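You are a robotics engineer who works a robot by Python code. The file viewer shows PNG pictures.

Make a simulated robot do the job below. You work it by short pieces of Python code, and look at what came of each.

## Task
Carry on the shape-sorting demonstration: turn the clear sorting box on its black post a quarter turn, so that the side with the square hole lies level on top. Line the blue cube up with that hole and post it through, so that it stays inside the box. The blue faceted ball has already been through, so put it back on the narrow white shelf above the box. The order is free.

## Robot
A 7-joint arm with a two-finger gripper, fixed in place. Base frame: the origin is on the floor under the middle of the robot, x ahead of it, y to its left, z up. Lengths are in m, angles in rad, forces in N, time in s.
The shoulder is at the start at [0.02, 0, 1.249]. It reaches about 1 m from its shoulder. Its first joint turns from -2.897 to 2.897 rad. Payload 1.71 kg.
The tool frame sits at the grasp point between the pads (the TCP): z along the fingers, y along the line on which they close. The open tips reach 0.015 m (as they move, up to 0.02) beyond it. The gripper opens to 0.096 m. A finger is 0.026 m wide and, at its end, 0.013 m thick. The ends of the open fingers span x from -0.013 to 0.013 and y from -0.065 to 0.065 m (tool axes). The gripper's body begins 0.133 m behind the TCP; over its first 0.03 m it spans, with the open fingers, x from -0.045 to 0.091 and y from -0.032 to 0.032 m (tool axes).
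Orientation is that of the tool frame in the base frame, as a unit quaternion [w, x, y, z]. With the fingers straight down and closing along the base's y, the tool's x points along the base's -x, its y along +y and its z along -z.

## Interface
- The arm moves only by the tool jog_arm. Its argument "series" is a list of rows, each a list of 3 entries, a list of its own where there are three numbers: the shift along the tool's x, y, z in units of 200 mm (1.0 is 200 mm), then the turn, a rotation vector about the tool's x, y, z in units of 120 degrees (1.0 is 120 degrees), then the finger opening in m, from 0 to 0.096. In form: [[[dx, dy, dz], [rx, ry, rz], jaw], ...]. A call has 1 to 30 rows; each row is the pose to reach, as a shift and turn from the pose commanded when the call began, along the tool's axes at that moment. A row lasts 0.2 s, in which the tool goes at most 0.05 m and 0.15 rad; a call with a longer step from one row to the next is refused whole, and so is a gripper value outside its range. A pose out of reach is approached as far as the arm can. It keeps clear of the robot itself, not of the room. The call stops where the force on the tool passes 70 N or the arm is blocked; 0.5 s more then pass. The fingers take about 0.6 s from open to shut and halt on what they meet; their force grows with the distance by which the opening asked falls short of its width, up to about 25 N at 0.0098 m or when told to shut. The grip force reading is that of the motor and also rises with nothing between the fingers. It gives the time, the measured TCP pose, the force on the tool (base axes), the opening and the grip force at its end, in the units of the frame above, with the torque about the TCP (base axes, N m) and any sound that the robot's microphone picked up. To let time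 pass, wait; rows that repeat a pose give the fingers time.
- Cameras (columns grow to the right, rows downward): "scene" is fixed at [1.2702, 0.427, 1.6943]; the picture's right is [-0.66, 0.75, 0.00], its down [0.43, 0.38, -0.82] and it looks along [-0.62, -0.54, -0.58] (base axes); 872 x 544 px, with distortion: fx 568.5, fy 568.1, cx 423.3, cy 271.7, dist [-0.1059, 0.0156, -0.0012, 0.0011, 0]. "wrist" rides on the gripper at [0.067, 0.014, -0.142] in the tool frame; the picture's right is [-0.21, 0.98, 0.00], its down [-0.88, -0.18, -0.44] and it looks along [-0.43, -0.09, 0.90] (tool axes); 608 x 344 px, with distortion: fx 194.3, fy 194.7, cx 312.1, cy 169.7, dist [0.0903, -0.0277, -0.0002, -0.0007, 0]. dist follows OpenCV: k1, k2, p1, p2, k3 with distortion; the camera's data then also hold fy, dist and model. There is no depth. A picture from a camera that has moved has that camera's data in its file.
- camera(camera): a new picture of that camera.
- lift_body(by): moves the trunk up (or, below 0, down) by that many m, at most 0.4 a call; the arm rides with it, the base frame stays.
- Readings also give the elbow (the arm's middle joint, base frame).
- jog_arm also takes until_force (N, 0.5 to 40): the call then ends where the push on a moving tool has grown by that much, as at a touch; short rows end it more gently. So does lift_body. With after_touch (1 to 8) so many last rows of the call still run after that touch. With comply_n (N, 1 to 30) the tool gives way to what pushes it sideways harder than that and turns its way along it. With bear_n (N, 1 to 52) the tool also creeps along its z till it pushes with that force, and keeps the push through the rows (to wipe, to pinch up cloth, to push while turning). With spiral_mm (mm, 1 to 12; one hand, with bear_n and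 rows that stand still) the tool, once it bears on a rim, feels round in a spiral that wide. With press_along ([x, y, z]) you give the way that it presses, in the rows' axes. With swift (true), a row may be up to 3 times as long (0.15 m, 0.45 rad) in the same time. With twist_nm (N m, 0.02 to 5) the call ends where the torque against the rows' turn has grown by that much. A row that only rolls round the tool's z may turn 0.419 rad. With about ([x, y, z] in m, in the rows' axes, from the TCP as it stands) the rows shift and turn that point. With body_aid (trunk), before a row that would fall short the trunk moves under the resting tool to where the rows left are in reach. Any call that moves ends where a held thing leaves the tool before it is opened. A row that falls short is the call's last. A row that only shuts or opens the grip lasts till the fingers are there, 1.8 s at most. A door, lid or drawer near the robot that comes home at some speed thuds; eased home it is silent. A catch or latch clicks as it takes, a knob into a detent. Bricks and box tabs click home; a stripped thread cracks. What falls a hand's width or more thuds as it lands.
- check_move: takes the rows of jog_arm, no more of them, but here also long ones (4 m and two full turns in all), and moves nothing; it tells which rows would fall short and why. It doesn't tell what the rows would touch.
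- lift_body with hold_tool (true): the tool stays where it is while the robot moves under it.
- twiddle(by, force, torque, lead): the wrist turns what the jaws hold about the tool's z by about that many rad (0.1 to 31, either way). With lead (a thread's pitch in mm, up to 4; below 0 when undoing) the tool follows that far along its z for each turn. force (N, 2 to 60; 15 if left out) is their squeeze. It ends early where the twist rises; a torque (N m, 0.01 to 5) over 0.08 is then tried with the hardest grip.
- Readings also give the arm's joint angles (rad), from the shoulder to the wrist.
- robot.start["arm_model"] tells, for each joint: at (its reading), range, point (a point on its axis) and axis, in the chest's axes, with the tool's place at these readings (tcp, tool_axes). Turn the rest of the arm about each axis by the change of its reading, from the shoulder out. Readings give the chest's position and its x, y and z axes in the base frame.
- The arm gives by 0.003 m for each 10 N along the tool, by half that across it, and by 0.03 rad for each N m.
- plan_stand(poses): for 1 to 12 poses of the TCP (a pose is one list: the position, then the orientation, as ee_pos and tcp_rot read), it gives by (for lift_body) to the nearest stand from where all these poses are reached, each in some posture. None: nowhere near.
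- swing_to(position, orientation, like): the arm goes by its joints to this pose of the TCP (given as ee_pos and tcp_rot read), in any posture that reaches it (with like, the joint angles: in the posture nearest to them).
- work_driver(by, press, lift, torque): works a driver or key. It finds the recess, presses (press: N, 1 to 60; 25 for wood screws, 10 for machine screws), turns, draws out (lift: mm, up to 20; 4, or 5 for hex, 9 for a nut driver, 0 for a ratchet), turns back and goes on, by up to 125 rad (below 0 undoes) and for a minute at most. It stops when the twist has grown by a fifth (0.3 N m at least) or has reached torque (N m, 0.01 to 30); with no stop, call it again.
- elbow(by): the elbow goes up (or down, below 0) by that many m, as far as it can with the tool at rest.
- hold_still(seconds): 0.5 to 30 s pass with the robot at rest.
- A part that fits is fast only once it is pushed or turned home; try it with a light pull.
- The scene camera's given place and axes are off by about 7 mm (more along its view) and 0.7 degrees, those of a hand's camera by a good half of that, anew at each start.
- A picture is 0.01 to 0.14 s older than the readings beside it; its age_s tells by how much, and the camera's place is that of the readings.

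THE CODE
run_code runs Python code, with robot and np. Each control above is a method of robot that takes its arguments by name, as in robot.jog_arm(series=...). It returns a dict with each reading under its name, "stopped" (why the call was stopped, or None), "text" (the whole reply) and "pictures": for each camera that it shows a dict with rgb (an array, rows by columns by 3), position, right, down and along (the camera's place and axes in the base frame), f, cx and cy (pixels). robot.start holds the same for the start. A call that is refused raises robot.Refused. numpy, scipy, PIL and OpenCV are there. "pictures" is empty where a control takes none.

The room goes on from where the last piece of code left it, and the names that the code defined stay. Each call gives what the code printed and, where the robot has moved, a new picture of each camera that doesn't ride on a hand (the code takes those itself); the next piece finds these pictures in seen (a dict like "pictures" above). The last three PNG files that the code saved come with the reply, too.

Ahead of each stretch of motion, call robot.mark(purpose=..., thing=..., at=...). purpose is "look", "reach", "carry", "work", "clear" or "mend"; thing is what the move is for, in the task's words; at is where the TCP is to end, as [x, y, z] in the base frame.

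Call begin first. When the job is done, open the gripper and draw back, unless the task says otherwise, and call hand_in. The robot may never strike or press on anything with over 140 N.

Request:
begin()

```text
The code runs in /workdir/runs/start0.
t: 0.0
ee_pos: [0.4441, 0.1263, 1.4355]
tcp_rot: [0.0, 0.0, 1.0, 0.0]
ft_force: [-0.4, -1.0, -0.3]
torque: [-0.03, 0.01, 0.01]
width: 0.0959
grip_force: 0.0
joint angles: [-0.318, 0.105, -0.01, 1.419, -0.003, 1.604, 0.307]
elbow: [0.0957, 0.0268, 1.6452]
trunk travel left (down, up): [-0.328, 0.058]
chest position: [0.0202, -0.0001, 1.2479]
chest axes: [[0.9999, -0.0002, -0.0166], [0.0001, 1.0, 0.0], [0.0166, 0.0, 0.9999]]
at 0 s; pictures: scene
```

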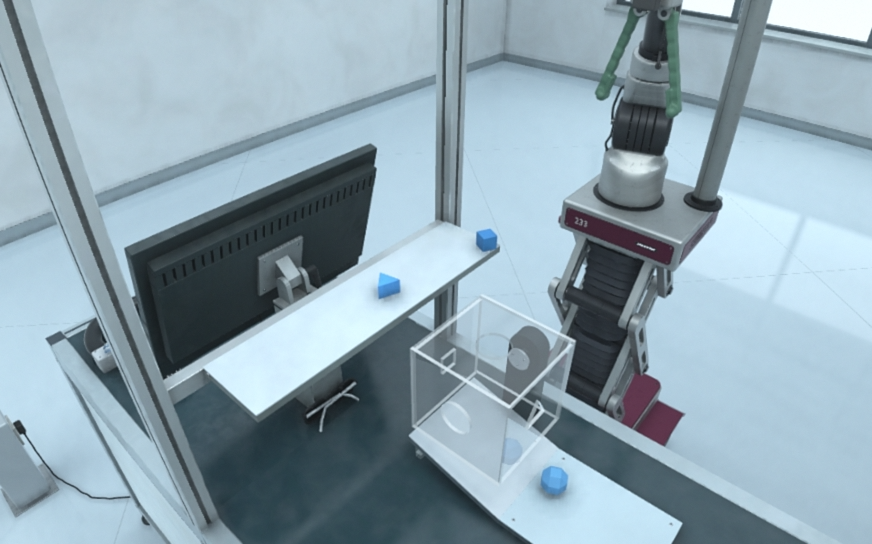

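```python
from PIL import Image
import cv2, json
print(robot.start.keys())
for k,v in robot.start.items():
    if k not in('pictures',): print(k, v)
s=robot.camera(camera="scene")
p=s['pictures']['scene']
print({k:v for k,v in p.items() if k!='rgb'})
S0=p
Image.fromarray(p['rgb']).save('s0.png')
im=Image.fromarray(p['rgb']).crop((380,270,680,544)).resize((1200,1096),Image.LANCZOS); im.save('s0c.png')
w=robot.camera(camera="wrist")
W0=w['pictures']['wrist']
print({k:v for k,v in W0.items() if k!='rgb'})
Image.fromarray(W0['rgb']).resize((1216,688),Image.LANCZOS).save('w0.png')
```

```text
dict_keys(['stopped', 'text', 't', 'ee_pos', 'tcp_rot', 'ft_force', 'torque', 'width', 'grip_force', 'joint angles', 'elbow', 'trunk travel left (down, up)', 'chest position', 'chest axes', 'pictures', 'arm_model'])
stopped None
text t: 0.0
ee_pos: [0.4441, 0.1263, 1.4355]
tcp_rot: [0.0, 0.0, 1.0, 0.0]
ft_force: [-0.4, -1.0, -0.3]
torque: [-0.03, 0.01, 0.01]
width: 0.0959
grip_force: 0.0
joint angles: [-0.318, 0.105, -0.01, 1.419, -0.003, 1.604, 0.307]
elbow: [0.0957, 0.0268, 1.6452]
trunk travel left (down, up): [-0.328, 0.058]
chest position: [0.0202, -0.0001, 1.2479]
chest axes: [[0.9999, -0.0002, -0.0166], [0.0001, 1.0, 0.0], [0.0166, 0.0, 0.9999]]
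t 0.0
ee_pos [0.4441, 0.1263, 1.4355]
tcp_rot [0.0, 0.0, 1.0, 0.0]
ft_force [-0.4, -1.0, -0.3]
torque [-0.03, 0.01, 0.01]
width 0.0959
grip_force 0.0
joint angles [-0.318, 0.105, -0.01, 1.419, -0.003, 1.604, 0.307]
elbow [0.0957, 0.0268, 1.6452]
trunk travel left (down, up) [-0.328, 0.058]
chest position [0.0202, -0.0001, 1.2479]
chest axes [[0.9999, -0.0002, -0.0166], [0.0001, 1.0, 0.0], [0.0166, 0.0, 0.9999]]
arm_model {'at': [-0.31765, 0.10507, -0.00995, 1.41808, -0.00401, 1.60361, 0.30735], 'range': [[-2.86234, 2.86234], [-1.46608, 2.05949], [-2.56563, 2.56563], [0.03491, 2.56563], [-2.86234, 2.86234], [-2.00713, 2.00713], [-3.00197, 3.00197]], 'point': [[0.0021, 0.0, -0.1689], [-0.0007, -0.0001, 0.0004], [0.0093, 0.0039, 0.1207], [0.0693, 0.0247, 0.398], [0.1696, 0.0569, 0.4433], [0.3878, 0.1263, 0.4578], [0.3901, 0.1263, 0.3879]], 'axis': [[0.0166, 0.0, -0.9999], [-0.3122, 0.95, -0.0051], [0.0831, 0.0327, 0.996], [-0.3028, 0.953, -0.006], [0.951, 0.3026, 0.0635], [-0.3026, 0.9531, -0.0101], [0.0324, -0.0003, -0.9995]], 'slides': [False, False, False, False, False, False, False], 'tcp': [0.3961, 0.1262, 0.201], 'tool_axes': [[-0.9995, -0.0002, -0.0324], [-0.0002, 1.0, -0.0003], [0.0324, -0.0003, -0.9995]]}
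{'position': array([1.2702, 0.427 , 1.6943]), 'right': array([-0.6572,  0.7537,  0.    ]), 'down': array([ 0.4339,  0.3784, -0.8176]), 'along': array([-0.6162, -0.5374, -0.5757]), 'f': 568.5, 'cx': 423.3, 'cy': 271.7, 'fy': 568.1, 'dist': array([-0.1059,  0.0156, -0.0012,  0.0011,  0.    ]), 'model': 'radial', 'age_s': 0.132}
{'position': array([0.3769, 0.1405, 1.5782]), 'right': array([ 2.068e-01,  9.784e-01, -6.000e-04]), 'down': array([ 0.876 , -0.1848,  0.4455]), 'along': array([ 0.4358, -0.0927, -0.8953]), 'f': 194.3, 'cx': 312.1, 'cy': 169.7, 'fy': 194.7, 'dist': array([ 0.0903, -0.0277, -0.0002, -0.0007,  0.    ]), 'model': 'radial', 'age_s': 0.135}
at 0 s; pictures: s0.png, s0c.png, w0.png
```

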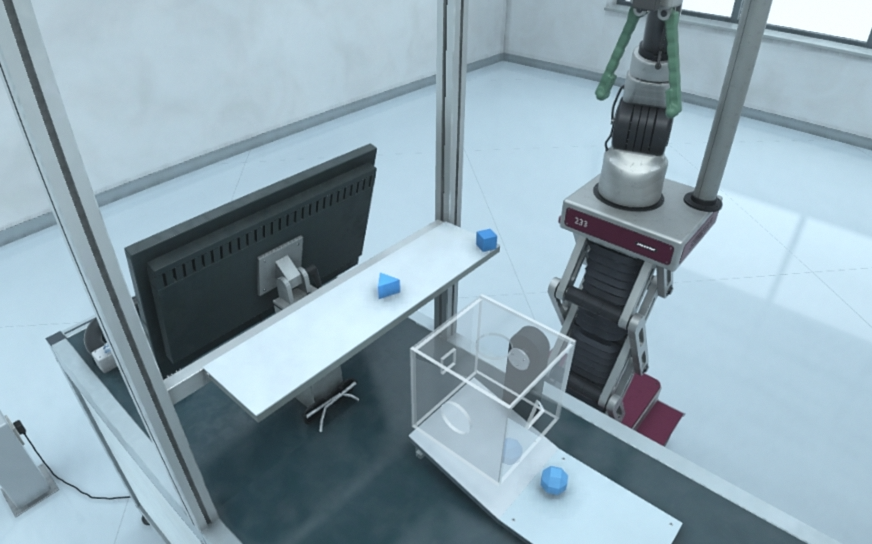

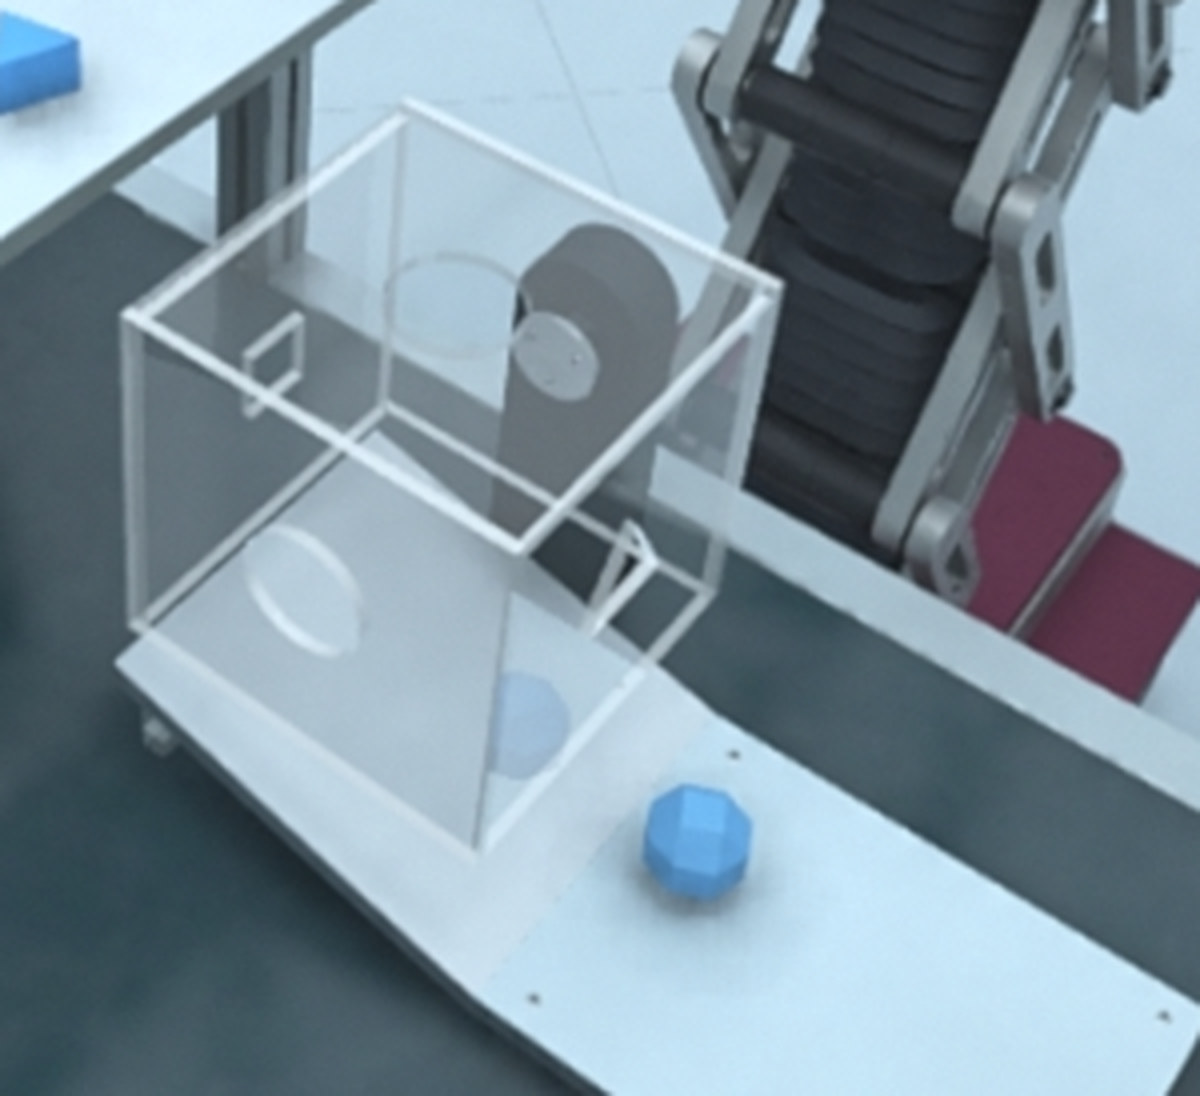

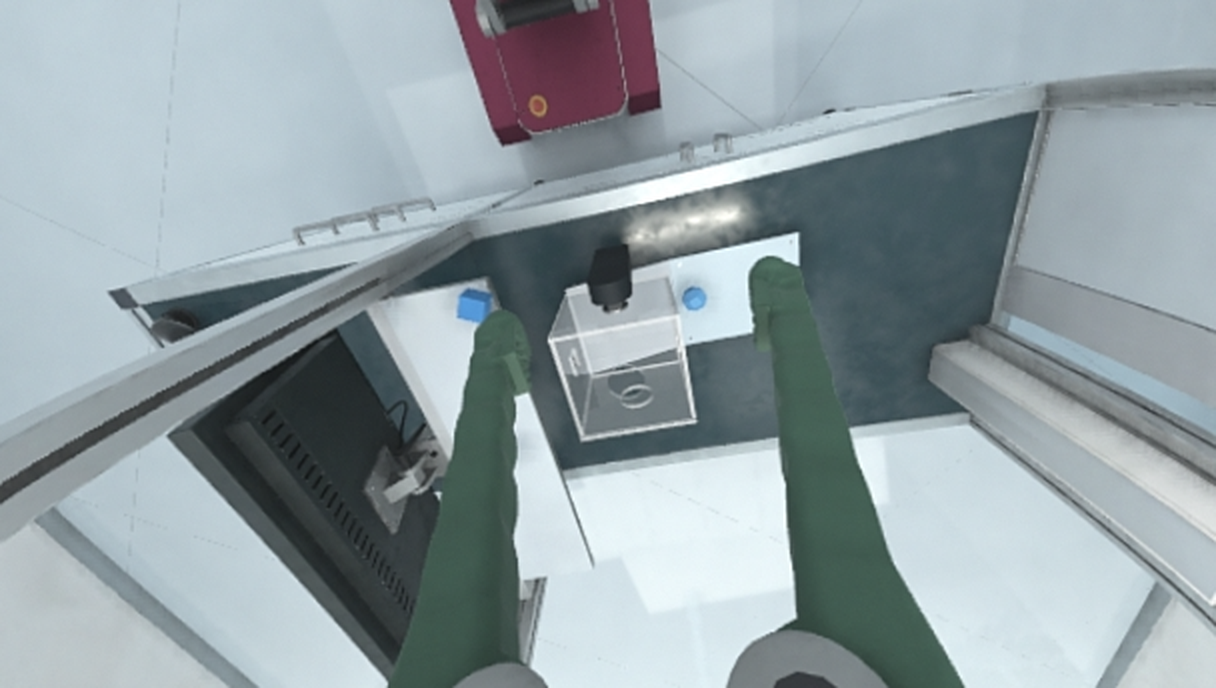

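```python
from PIL import ImageDraw
from scipy.spatial.transform import Rotation as Rot
def K(p): return np.array([[p['f'],0,p['cx']],[0,p['fy'],p['cy']],[0,0,1.]])
def Rc(p): return np.array([p['right'],p['down'],p['along']],float)
def ray(p,uv):
    n=cv2.undistortPointsIter(np.array([[uv]],float),K(p),np.array(p['dist'],float),None,None,(3,100,1e-10))[0,0]
    d=Rc(p).T@np.array([n[0],n[1],1.]); return np.array(p['position'],float),d/np.linalg.norm(d)
def proj(p,X):
    X=np.atleast_2d(np.array(X,float)); Xc=(X-p['position'])@Rc(p).T
    return cv2.projectPoints(Xc,np.zeros(3),np.zeros(3),K(p),np.array(p['dist'],float))[0][:,0]
def tri(obs):
    A=np.zeros((3,3));b=np.zeros(3)
    for p,uv in obs:
        o,d=ray(p,uv);M=np.eye(3)-np.outer(d,d);A+=M;b+=M@o
    X=np.linalg.solve(A,b)
    return X,[np.round(proj(p,X)[0]-uv,1) for p,uv in obs]
def onz(p,uv,z):
    o,d=ray(p,uv);return o+d*(z-o[2])/d[2]
def crop(p,box,s,name,pts=None,step=10,lines=None,gain=None):
    a=p['rgb']
    if gain is not None:
        a=np.clip((a.astype(float)-gain[0])*255/(gain[1]-gain[0]),0,255).astype(np.uint8)
    im=Image.fromarray(a).crop(box).resize(((box[2]-box[0])*s,(box[3]-box[1])*s),Image.BICUBIC)
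    d=ImageDraw.Draw(im)
    f=lambda u,v:((u-box[0]+.5)*s,(v-box[1]+.5)*s)
    for u in range((box[0]//step+1)*step,box[2],step):
        x=f(u,0)[0]; d.line([(x,0),(x,8)],fill=(255,0,0)); d.text((x+2,8),str(u),fill=(255,0,0))
    for v in range((box[1]//step+1)*step,box[3],step):
        y=f(0,v)[1]; d.line([(0,y),(8,y)],fill=(255,0,0)); d.text((10,y-5),str(v),fill=(255,0,0))
    if pts is not None:
        for u,v in pts:
            x,y=f(u,v); d.ellipse([x-2,y-2,x+2,y+2],outline=(255,0,0))
    if lines is not None:
        for L in lines:
            d.line([f(*q) for q in L],fill=(255,0,0),width=1)
    im.save(name)
crop(W0,(260,110,370,230),10,'a.png')
crop(S0,(400,285,590,495),6,'b.png')
crop(S0,(360,205,520,315),8,'c.png')
```

```text
at 0 s; pictures: a.png, b.png, c.png
```

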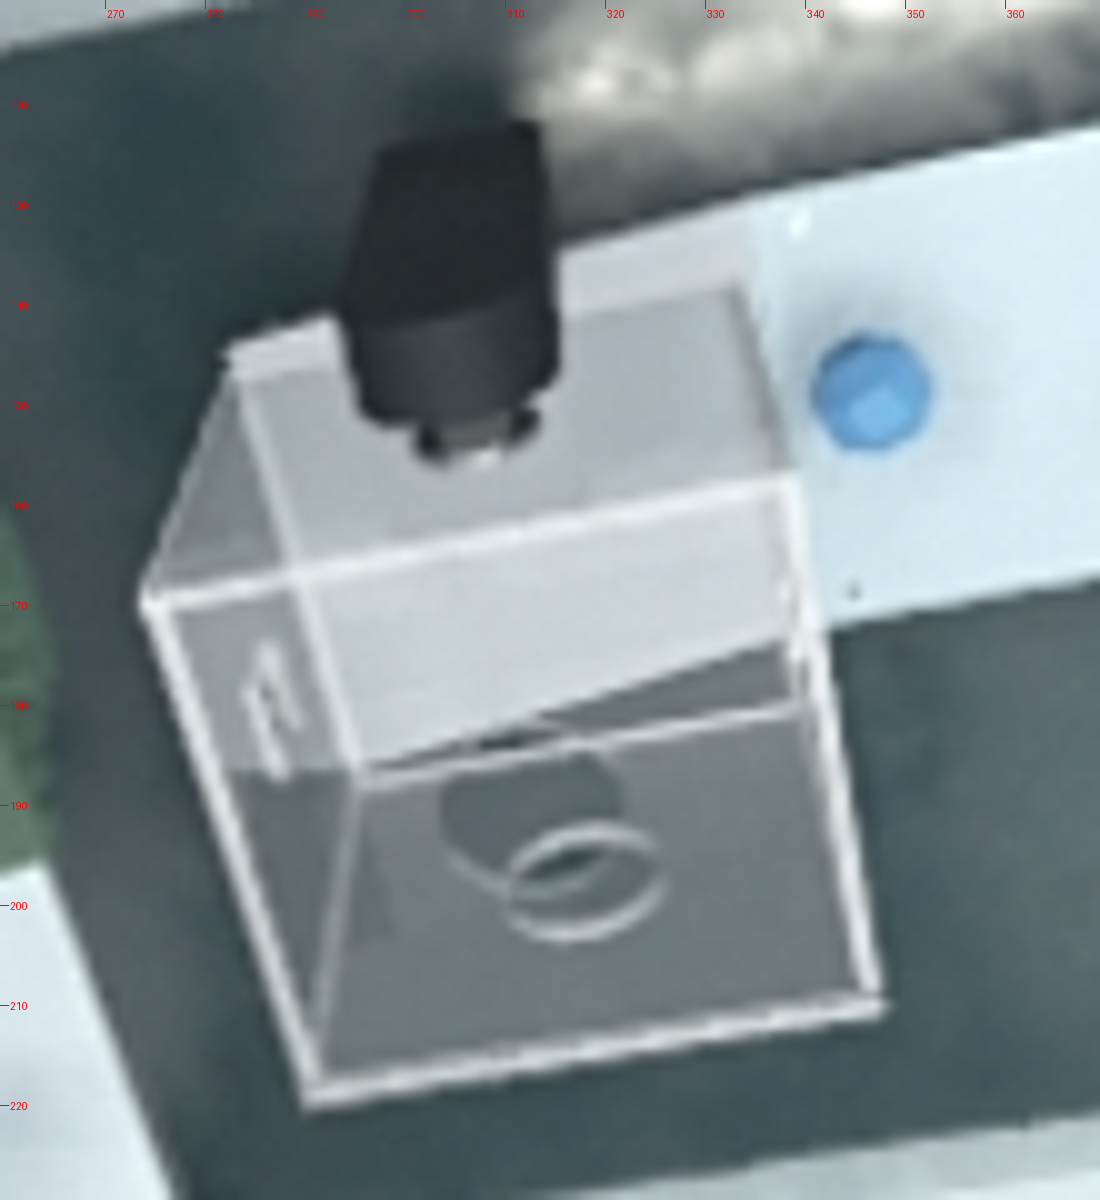

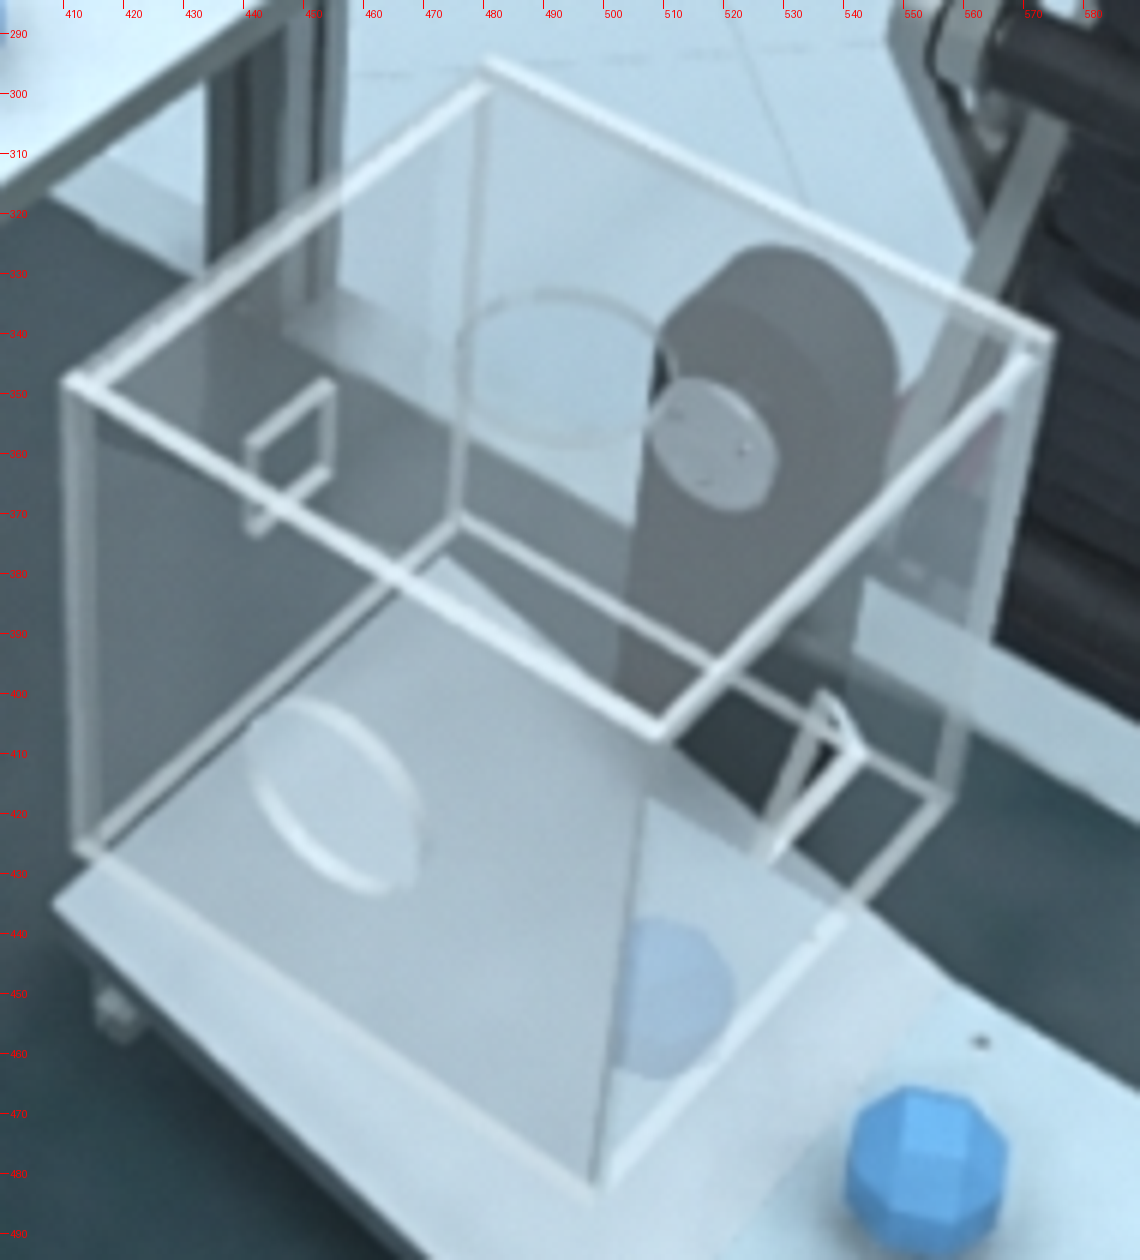

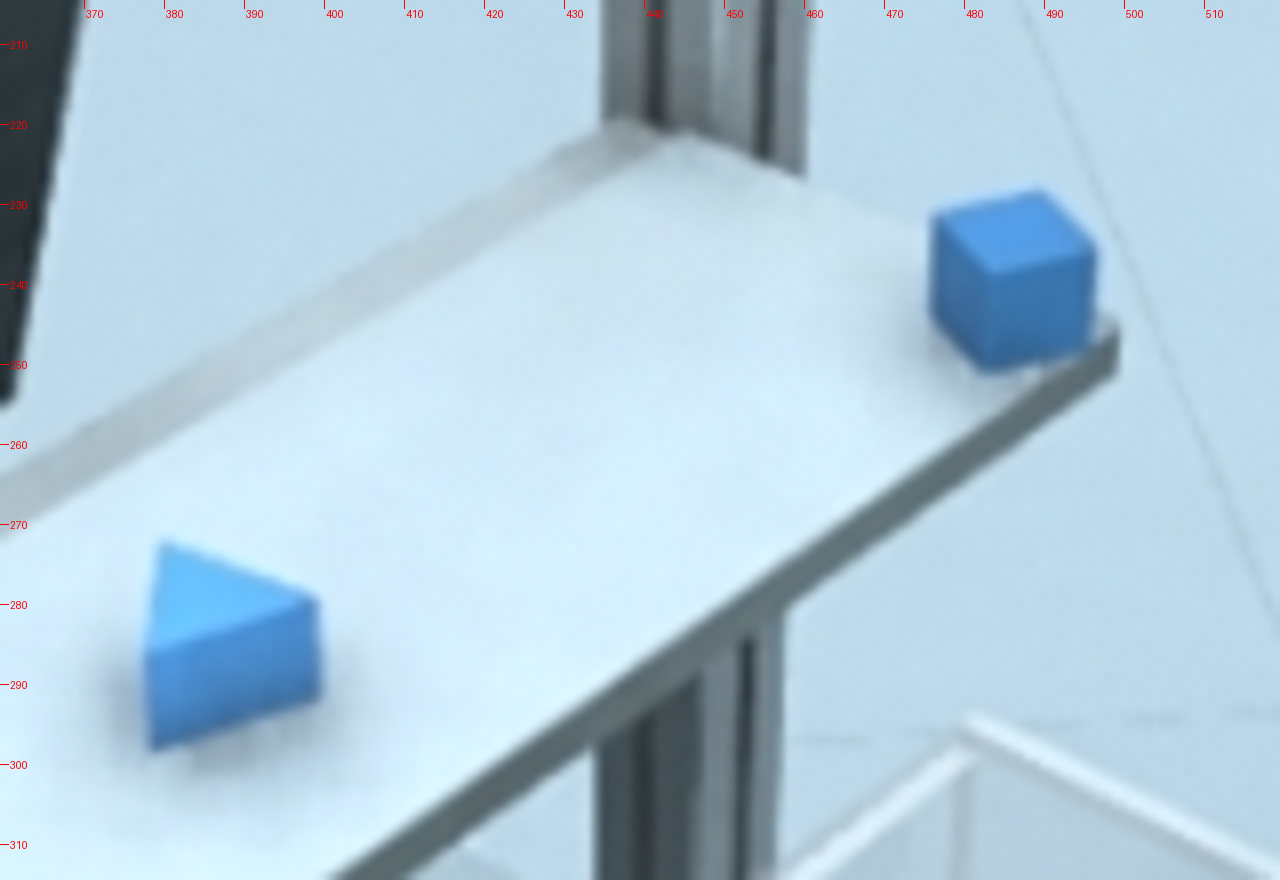

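```python
np.set_printoptions(precision=4,suppress=True,linewidth=160)
pairs={
'top near -y':((480.5,294.3),(273.5,169)),
'top near +y':((575.5,340),(339,156.7)),
'top far -y':((409.5,347.5),(290,220)),
'top far +y':((508.5,407.5),(348,210.7)),
'bot near -y':((475.5,370.5),(283,146.5)),
'bot near +y':((558,417.5),(333.5,138)),
'bot far -y':((412,426.5),(295,188)),
'bot far +y':((498.5,484),(340.5,180.5)),
'ball':((554,480),(346.7,148.7)),
'sq':((447.7,360.5),(286.7,180.5)),
'cube':((486,239.5),(237,152.5)),
'tophole':((493,345.5),(312.5,190)),
'farhole':((455,417),(318,197.7)),
}
for k,(a,b) in pairs.items(): print(k,*tri([(S0,a),(W0,b)]))
crop(W0,(170,110,290,220),10,'a.png')
crop(W0,(320,100,420,190),10,'b.png')
crop(S0,(560,0,760,140),6,'c.png')
```

```text
top near -y [ 0.5967 -0.0219  1.0778] [array([1.4, 0.9]), array([-0.9,  0.6])]
top near +y [0.5961 0.1677 1.0807] [array([1.5, 0.5]), array([-0.8,  0.4])]
top far -y [ 0.7848 -0.0222  1.0804] [array([1.4, 1.1]), array([-0.7,  0.6])]
top far +y [0.7853 0.1671 1.0814] [array([2.3, 1. ]), array([-1. ,  0.6])]
bot near -y [ 0.5967 -0.02    0.8891] [array([1.3, 0.7]), array([-0.7,  0.4])]
bot near +y [0.6007 0.169  0.8967] [array([1.7, 0.6]), array([-0.8,  0.4])]
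bot far -y [ 0.7828 -0.0213  0.8878] [array([1.5, 1. ]), array([-0.7,  0.4])]
bot far +y [0.7826 0.1677 0.8942] [array([2.5, 1.1]), array([-0.9,  0.5])]
ball [0.6764 0.2168 0.8342] [array([1.9, 0.6]), array([-0.8,  0.4])]
sq [ 0.6896 -0.0191  0.9851] [array([1.2, 0.8]), array([-0.6,  0.4])]
cube [ 0.5119 -0.0767  1.1311] [array([0.7, 0.6]), array([-0.7,  0.4])]
tophole [0.6902 0.0724 1.0763] [array([1.8, 1. ]), array([-0.9,  0.6])]
farhole [0.7828 0.0732 0.9864] [array([2. , 1.2]), array([-0.9,  0.6])]
at 0 s; pictures: a.png, b.png, c.png
```

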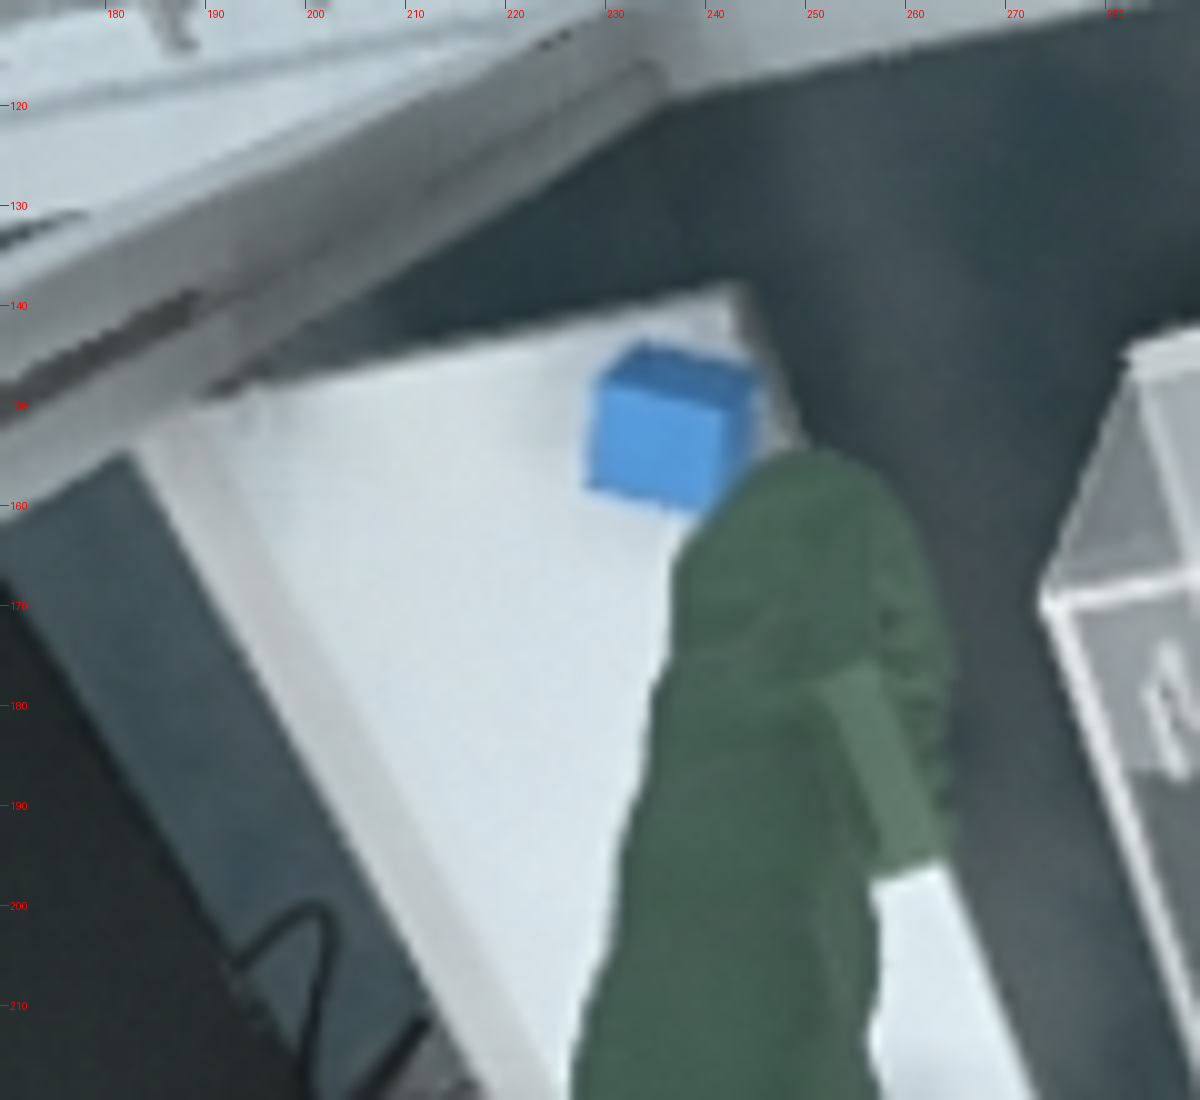

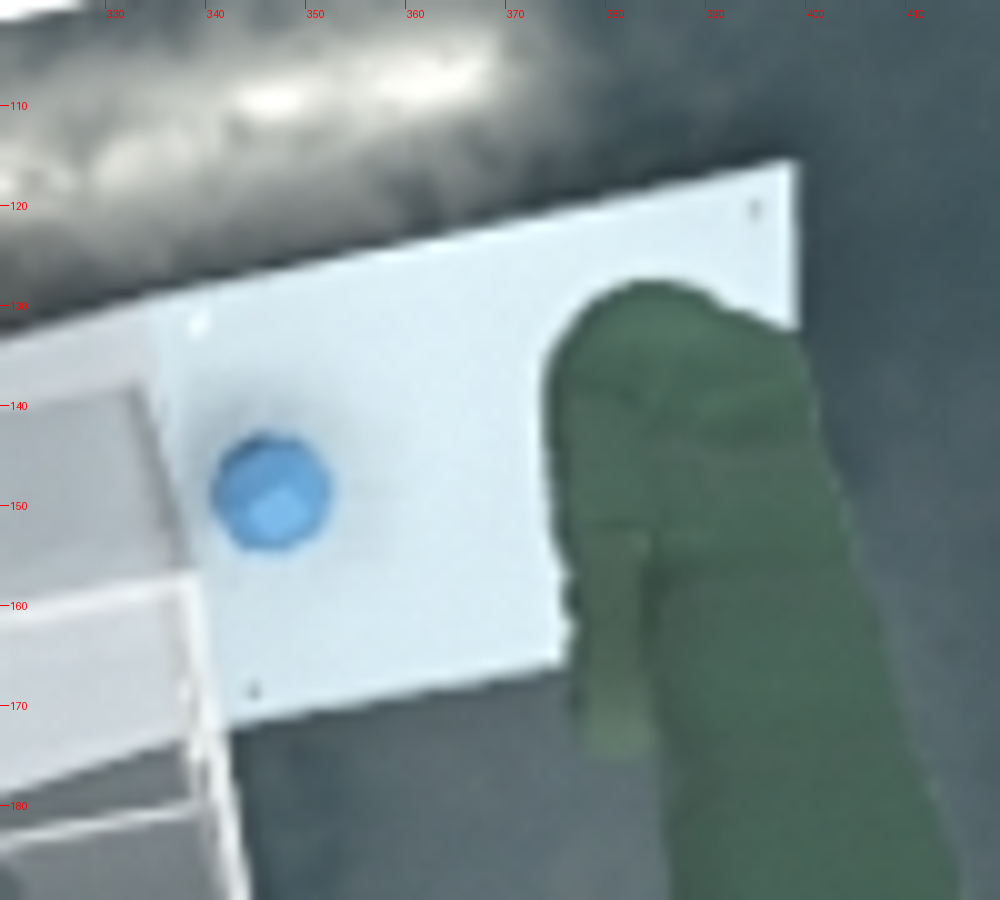

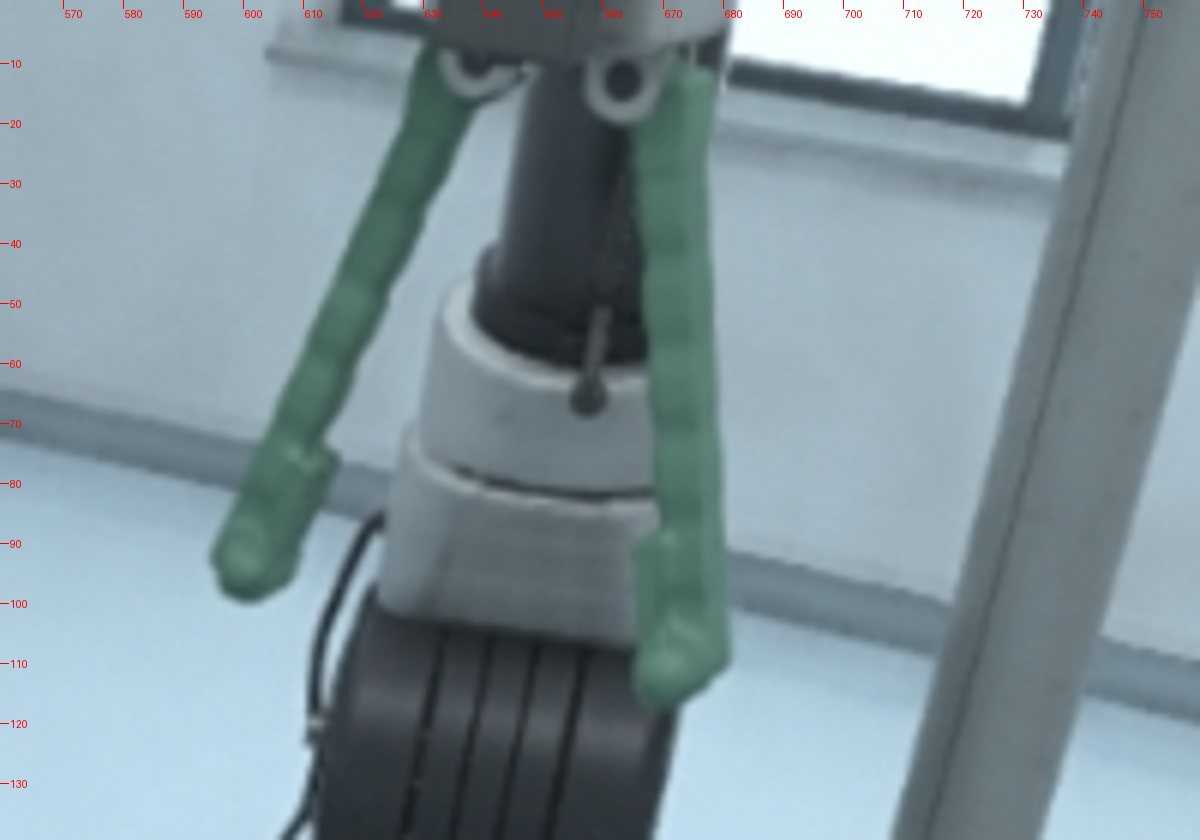

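```python
pairs2={
'shelf near +y top':((499,244.5),(242,139)),
'shelf near -y':((437,219),(182.5,154)),
'ramp near top':((473.5,377),(281.5,144.5)),
'screw near':((562.8,458),(339.3,131.7)),
'screw far':((513.3,519.5),(344.8,168.5)),
'screw near2':((670.7,523.7),(395,120.3)),
'board corner':((682,523),(399.3,115.3)),
'cube top A':((476,231.3),(229.3,147.5)),
'cube top A2':((476,231.3),(227.8,158.3)),
'cube top B':((489.7,228),(229.3,147.5)),
'cube top C':((496.7,235.3),(242,150.5)),
'shelf far +y':((257,416),(296,283)),
}
for k,(a,b) in pairs2.items(): print(k,*tri([(S0,a),(W0,b)]))
for uv in [(476,231.3),(489.7,228),(496.7,235.3),(483.7,238.7)]: print('cube top',onz(S0,uv,1.146))
for uv in [(379.7,272),(399.3,279.3),(377.5,286)]: print('tri top',onz(S0,uv,1.14))
for uv in [(205,370),(257,416),(499,244.5),(437,219),(445,221)]: print('shelf',onz(S0,uv,1.116))
def ony(p,uv,y):
    o,d=ray(p,uv);return o+d*(y-o[1])/d[1]
for uv in [(441.3,358),(454.3,348.3),(454.3,363),(441.7,373)]: print('sq',ony(S0,uv,-0.019))
crop(S0,(180,200,520,440),4,'a.png',step=20)
crop(S0,(390,400,700,544),4,'b.png',step=20)
crop(W0,(0,0,608,344),2,'c.png',step=50,gain=(60,255))
```

```text
shelf near +y top [ 0.4869 -0.0615  1.1135] [array([1.4, 1. ]), array([-1.2,  0.7])]
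shelf near -y [ 0.4935 -0.2127  1.1165] [array([0.2, 0.3]), array([-0.3,  0.2])]
ramp near top [ 0.5945 -0.027   0.8657] [array([0.5, 0.3]), array([-0.3,  0.2])]
screw near [0.6082 0.199  0.8111] [array([2. , 0.6]), array([-0.9,  0.5])]
screw far [0.7744 0.1995 0.8128] [array([1.7, 0.7]), array([-0.7,  0.4])]
screw near2 [0.6095 0.4123 0.8128] [array([2.6, 0.4]), array([-1.2,  0.5])]
board corner [0.5946 0.4278 0.8116] [array([3. , 0.4]), array([-1.4,  0.7])]
cube top A [ 0.5001 -0.1003  1.1281] [array([4.2, 3.3]), array([-3.9,  2.3])]
cube top A2 [ 0.5177 -0.097   1.1437] [array([0.6, 0.5]), array([-0.6,  0.3])]
cube top B [ 0.4927 -0.0829  1.1449] [array([0.8, 0.7]), array([-0.9,  0.5])]
cube top C [ 0.5056 -0.0575  1.1448] [array([1. , 0.8]), array([-0.9,  0.5])]
shelf far +y [ 1.0425 -0.0616  1.1124] [array([0.9, 0.9]), array([-0.4,  0.4])]
cube top [ 0.52   -0.0968  1.146 ]
cube top [ 0.4933 -0.0846  1.146 ]
cube top [ 0.5063 -0.0594  1.146 ]
cube top [ 0.5318 -0.0705  1.146 ]
tri top [ 0.7261 -0.1455  1.14  ]
tri top [ 0.7197 -0.1061  1.14  ]
tri top [ 0.7568 -0.1202  1.14  ]
shelf [ 1.044 -0.188  1.116]
shelf [ 1.0438 -0.0608  1.116 ]
shelf [ 0.4891 -0.0635  1.116 ]
shelf [ 0.4923 -0.2144  1.116 ]
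shelf [ 0.4879 -0.197   1.116 ]
sq [ 0.7116 -0.019   1.0091]
sq [ 0.6755 -0.019   1.0066]
sq [ 0.6735 -0.019   0.9691]
sq [ 0.7093 -0.019   0.9709]
at 0 s; pictures: a.png, b.png, c.png
```

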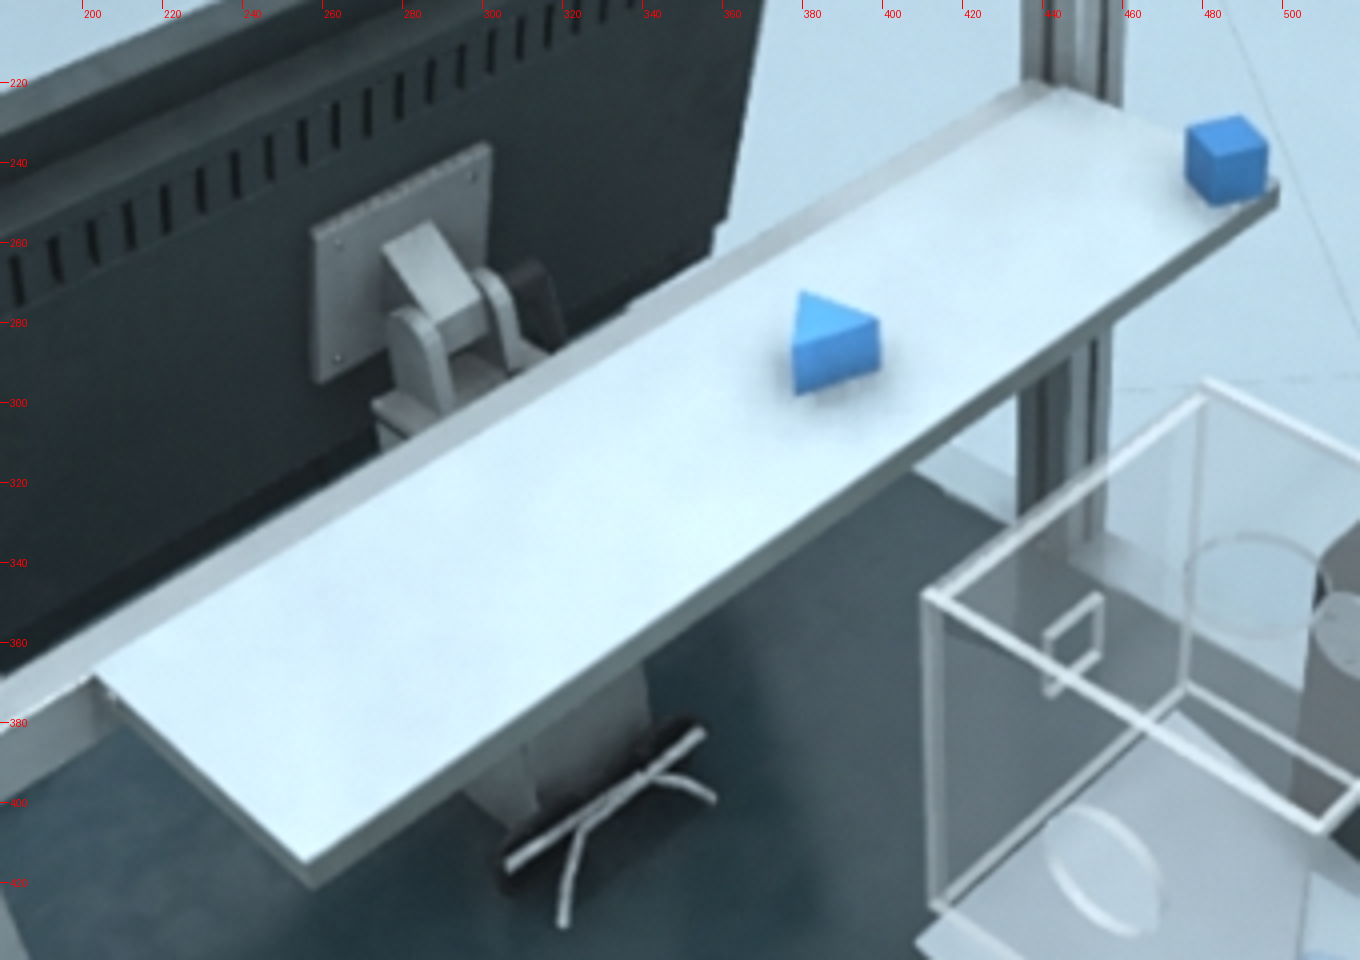

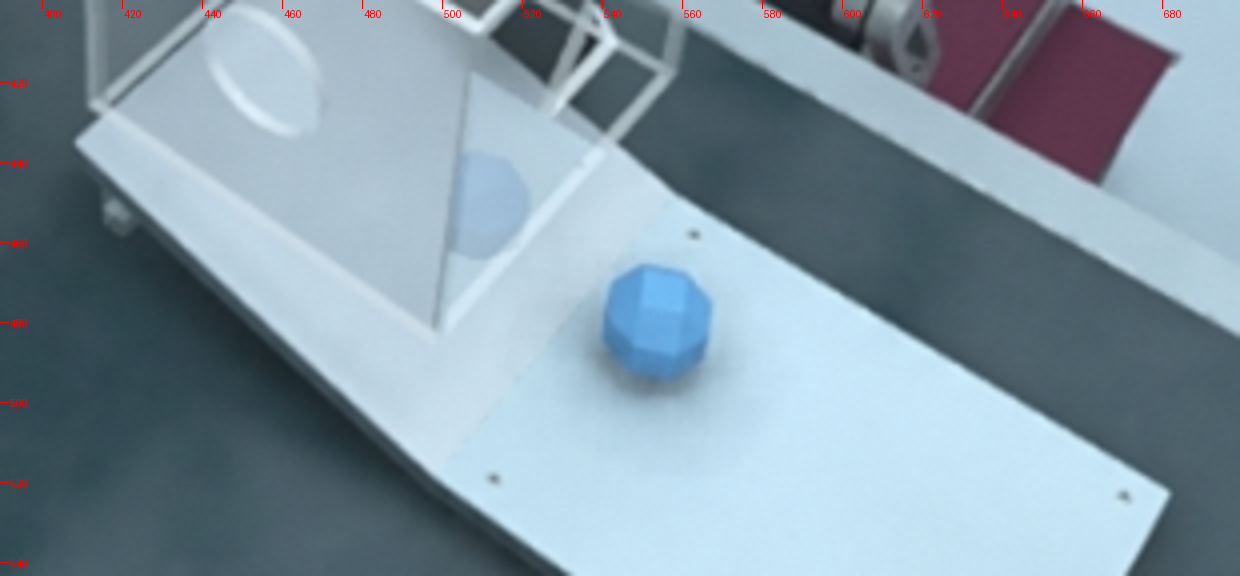

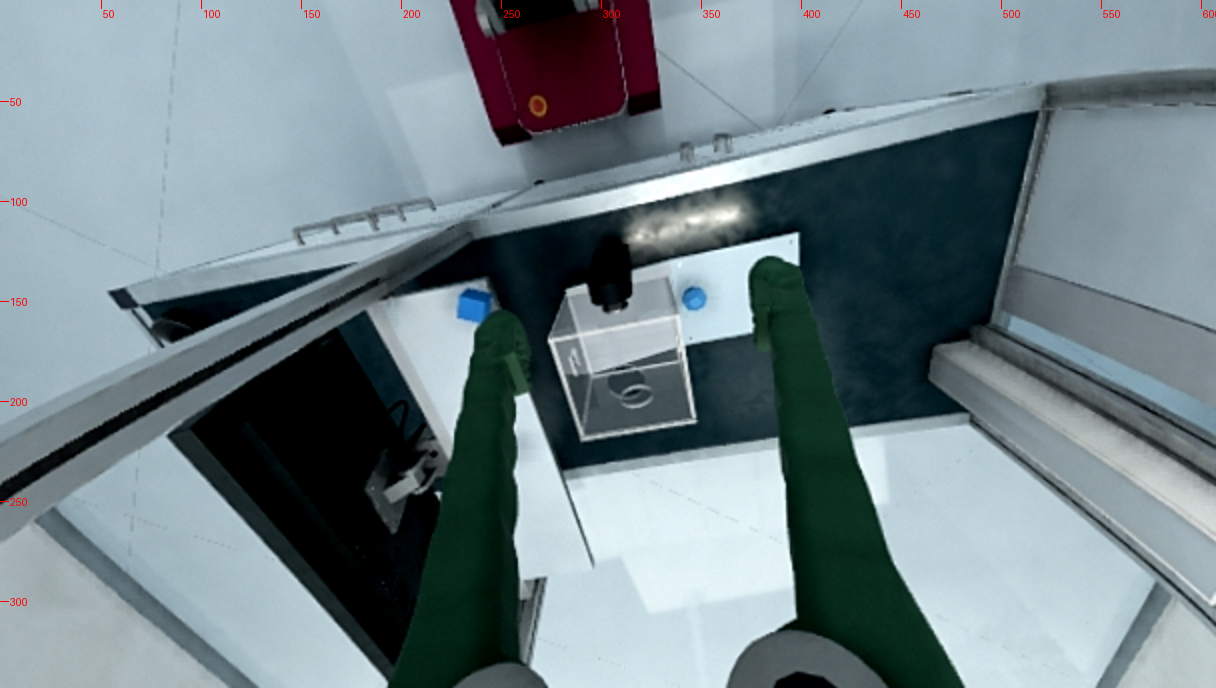

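```python
crop(S0,(534,460,574,500),25,'a.png',step=5,gain=(60,255))
for uv in [(549.5,466.5),(559.5,467),(561,477),(549.7,476.3)]: print(onz(S0,uv,0.856))
def ori(az,tilt,roll=0):
    # az: azimuth the fingers lean towards, tilt from the vertical
    return Rot.from_euler('z',az,degrees=True)*Rot.from_euler('y',-tilt,degrees=True)*Rot.from_quat([0,1,0,0])*Rot.from_euler('z',roll,degrees=True)
def q(R):
    x,y,z,w=R.as_quat();return [w,x,y,z]
def fromq(qq): return Rot.from_quat([qq[1],qq[2],qq[3],qq[0]])
print(ori(-60,40).as_matrix())
poses=[([0.66,0.143,1.10],ori(-60,20)),([0.66,0.2,1.01],ori(-60,30)),([0.66,0.183,0.916],ori(-60,40)),([0.676,0.217,0.834],ori(-65,30)),([0.62,-0.12,1.14],ori(-65,30)),([0.512,-0.077,1.15],ori(-25,0)),([0.69,0.073,1.11],ori(0,0))]
for P,R in poses:
    print(P,robot.plan_stand(poses=[list(P)+q(R)])['text'])
print(robot.plan_stand(poses=[list(P)+q(R) for P,R in poses]))
```

```text
[0.6736 0.1984 0.856 ]
[0.6633 0.2124 0.856 ]
[0.6795 0.225  0.856 ]
[0.6908 0.2093 0.856 ]
[[-0.383   0.866   0.3214]
 [ 0.6634  0.5    -0.5567]
 [-0.6428  0.     -0.766 ]]
[0.66, 0.143, 1.1] by: 0.0
[0.66, 0.2, 1.01] by: 0.0
[0.66, 0.183, 0.916] by: -0.1
[0.676, 0.217, 0.834] by: -0.1
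[0.62, -0.12, 1.14] by: 0.0
[0.512, -0.077, 1.15] by: 0.0
[0.69, 0.073, 1.11] by: 0.0
{'stopped': None, 'text': 'by: None', 'by': None, 'pictures': {}}
at 0 s; pictures: scene, a.png
```

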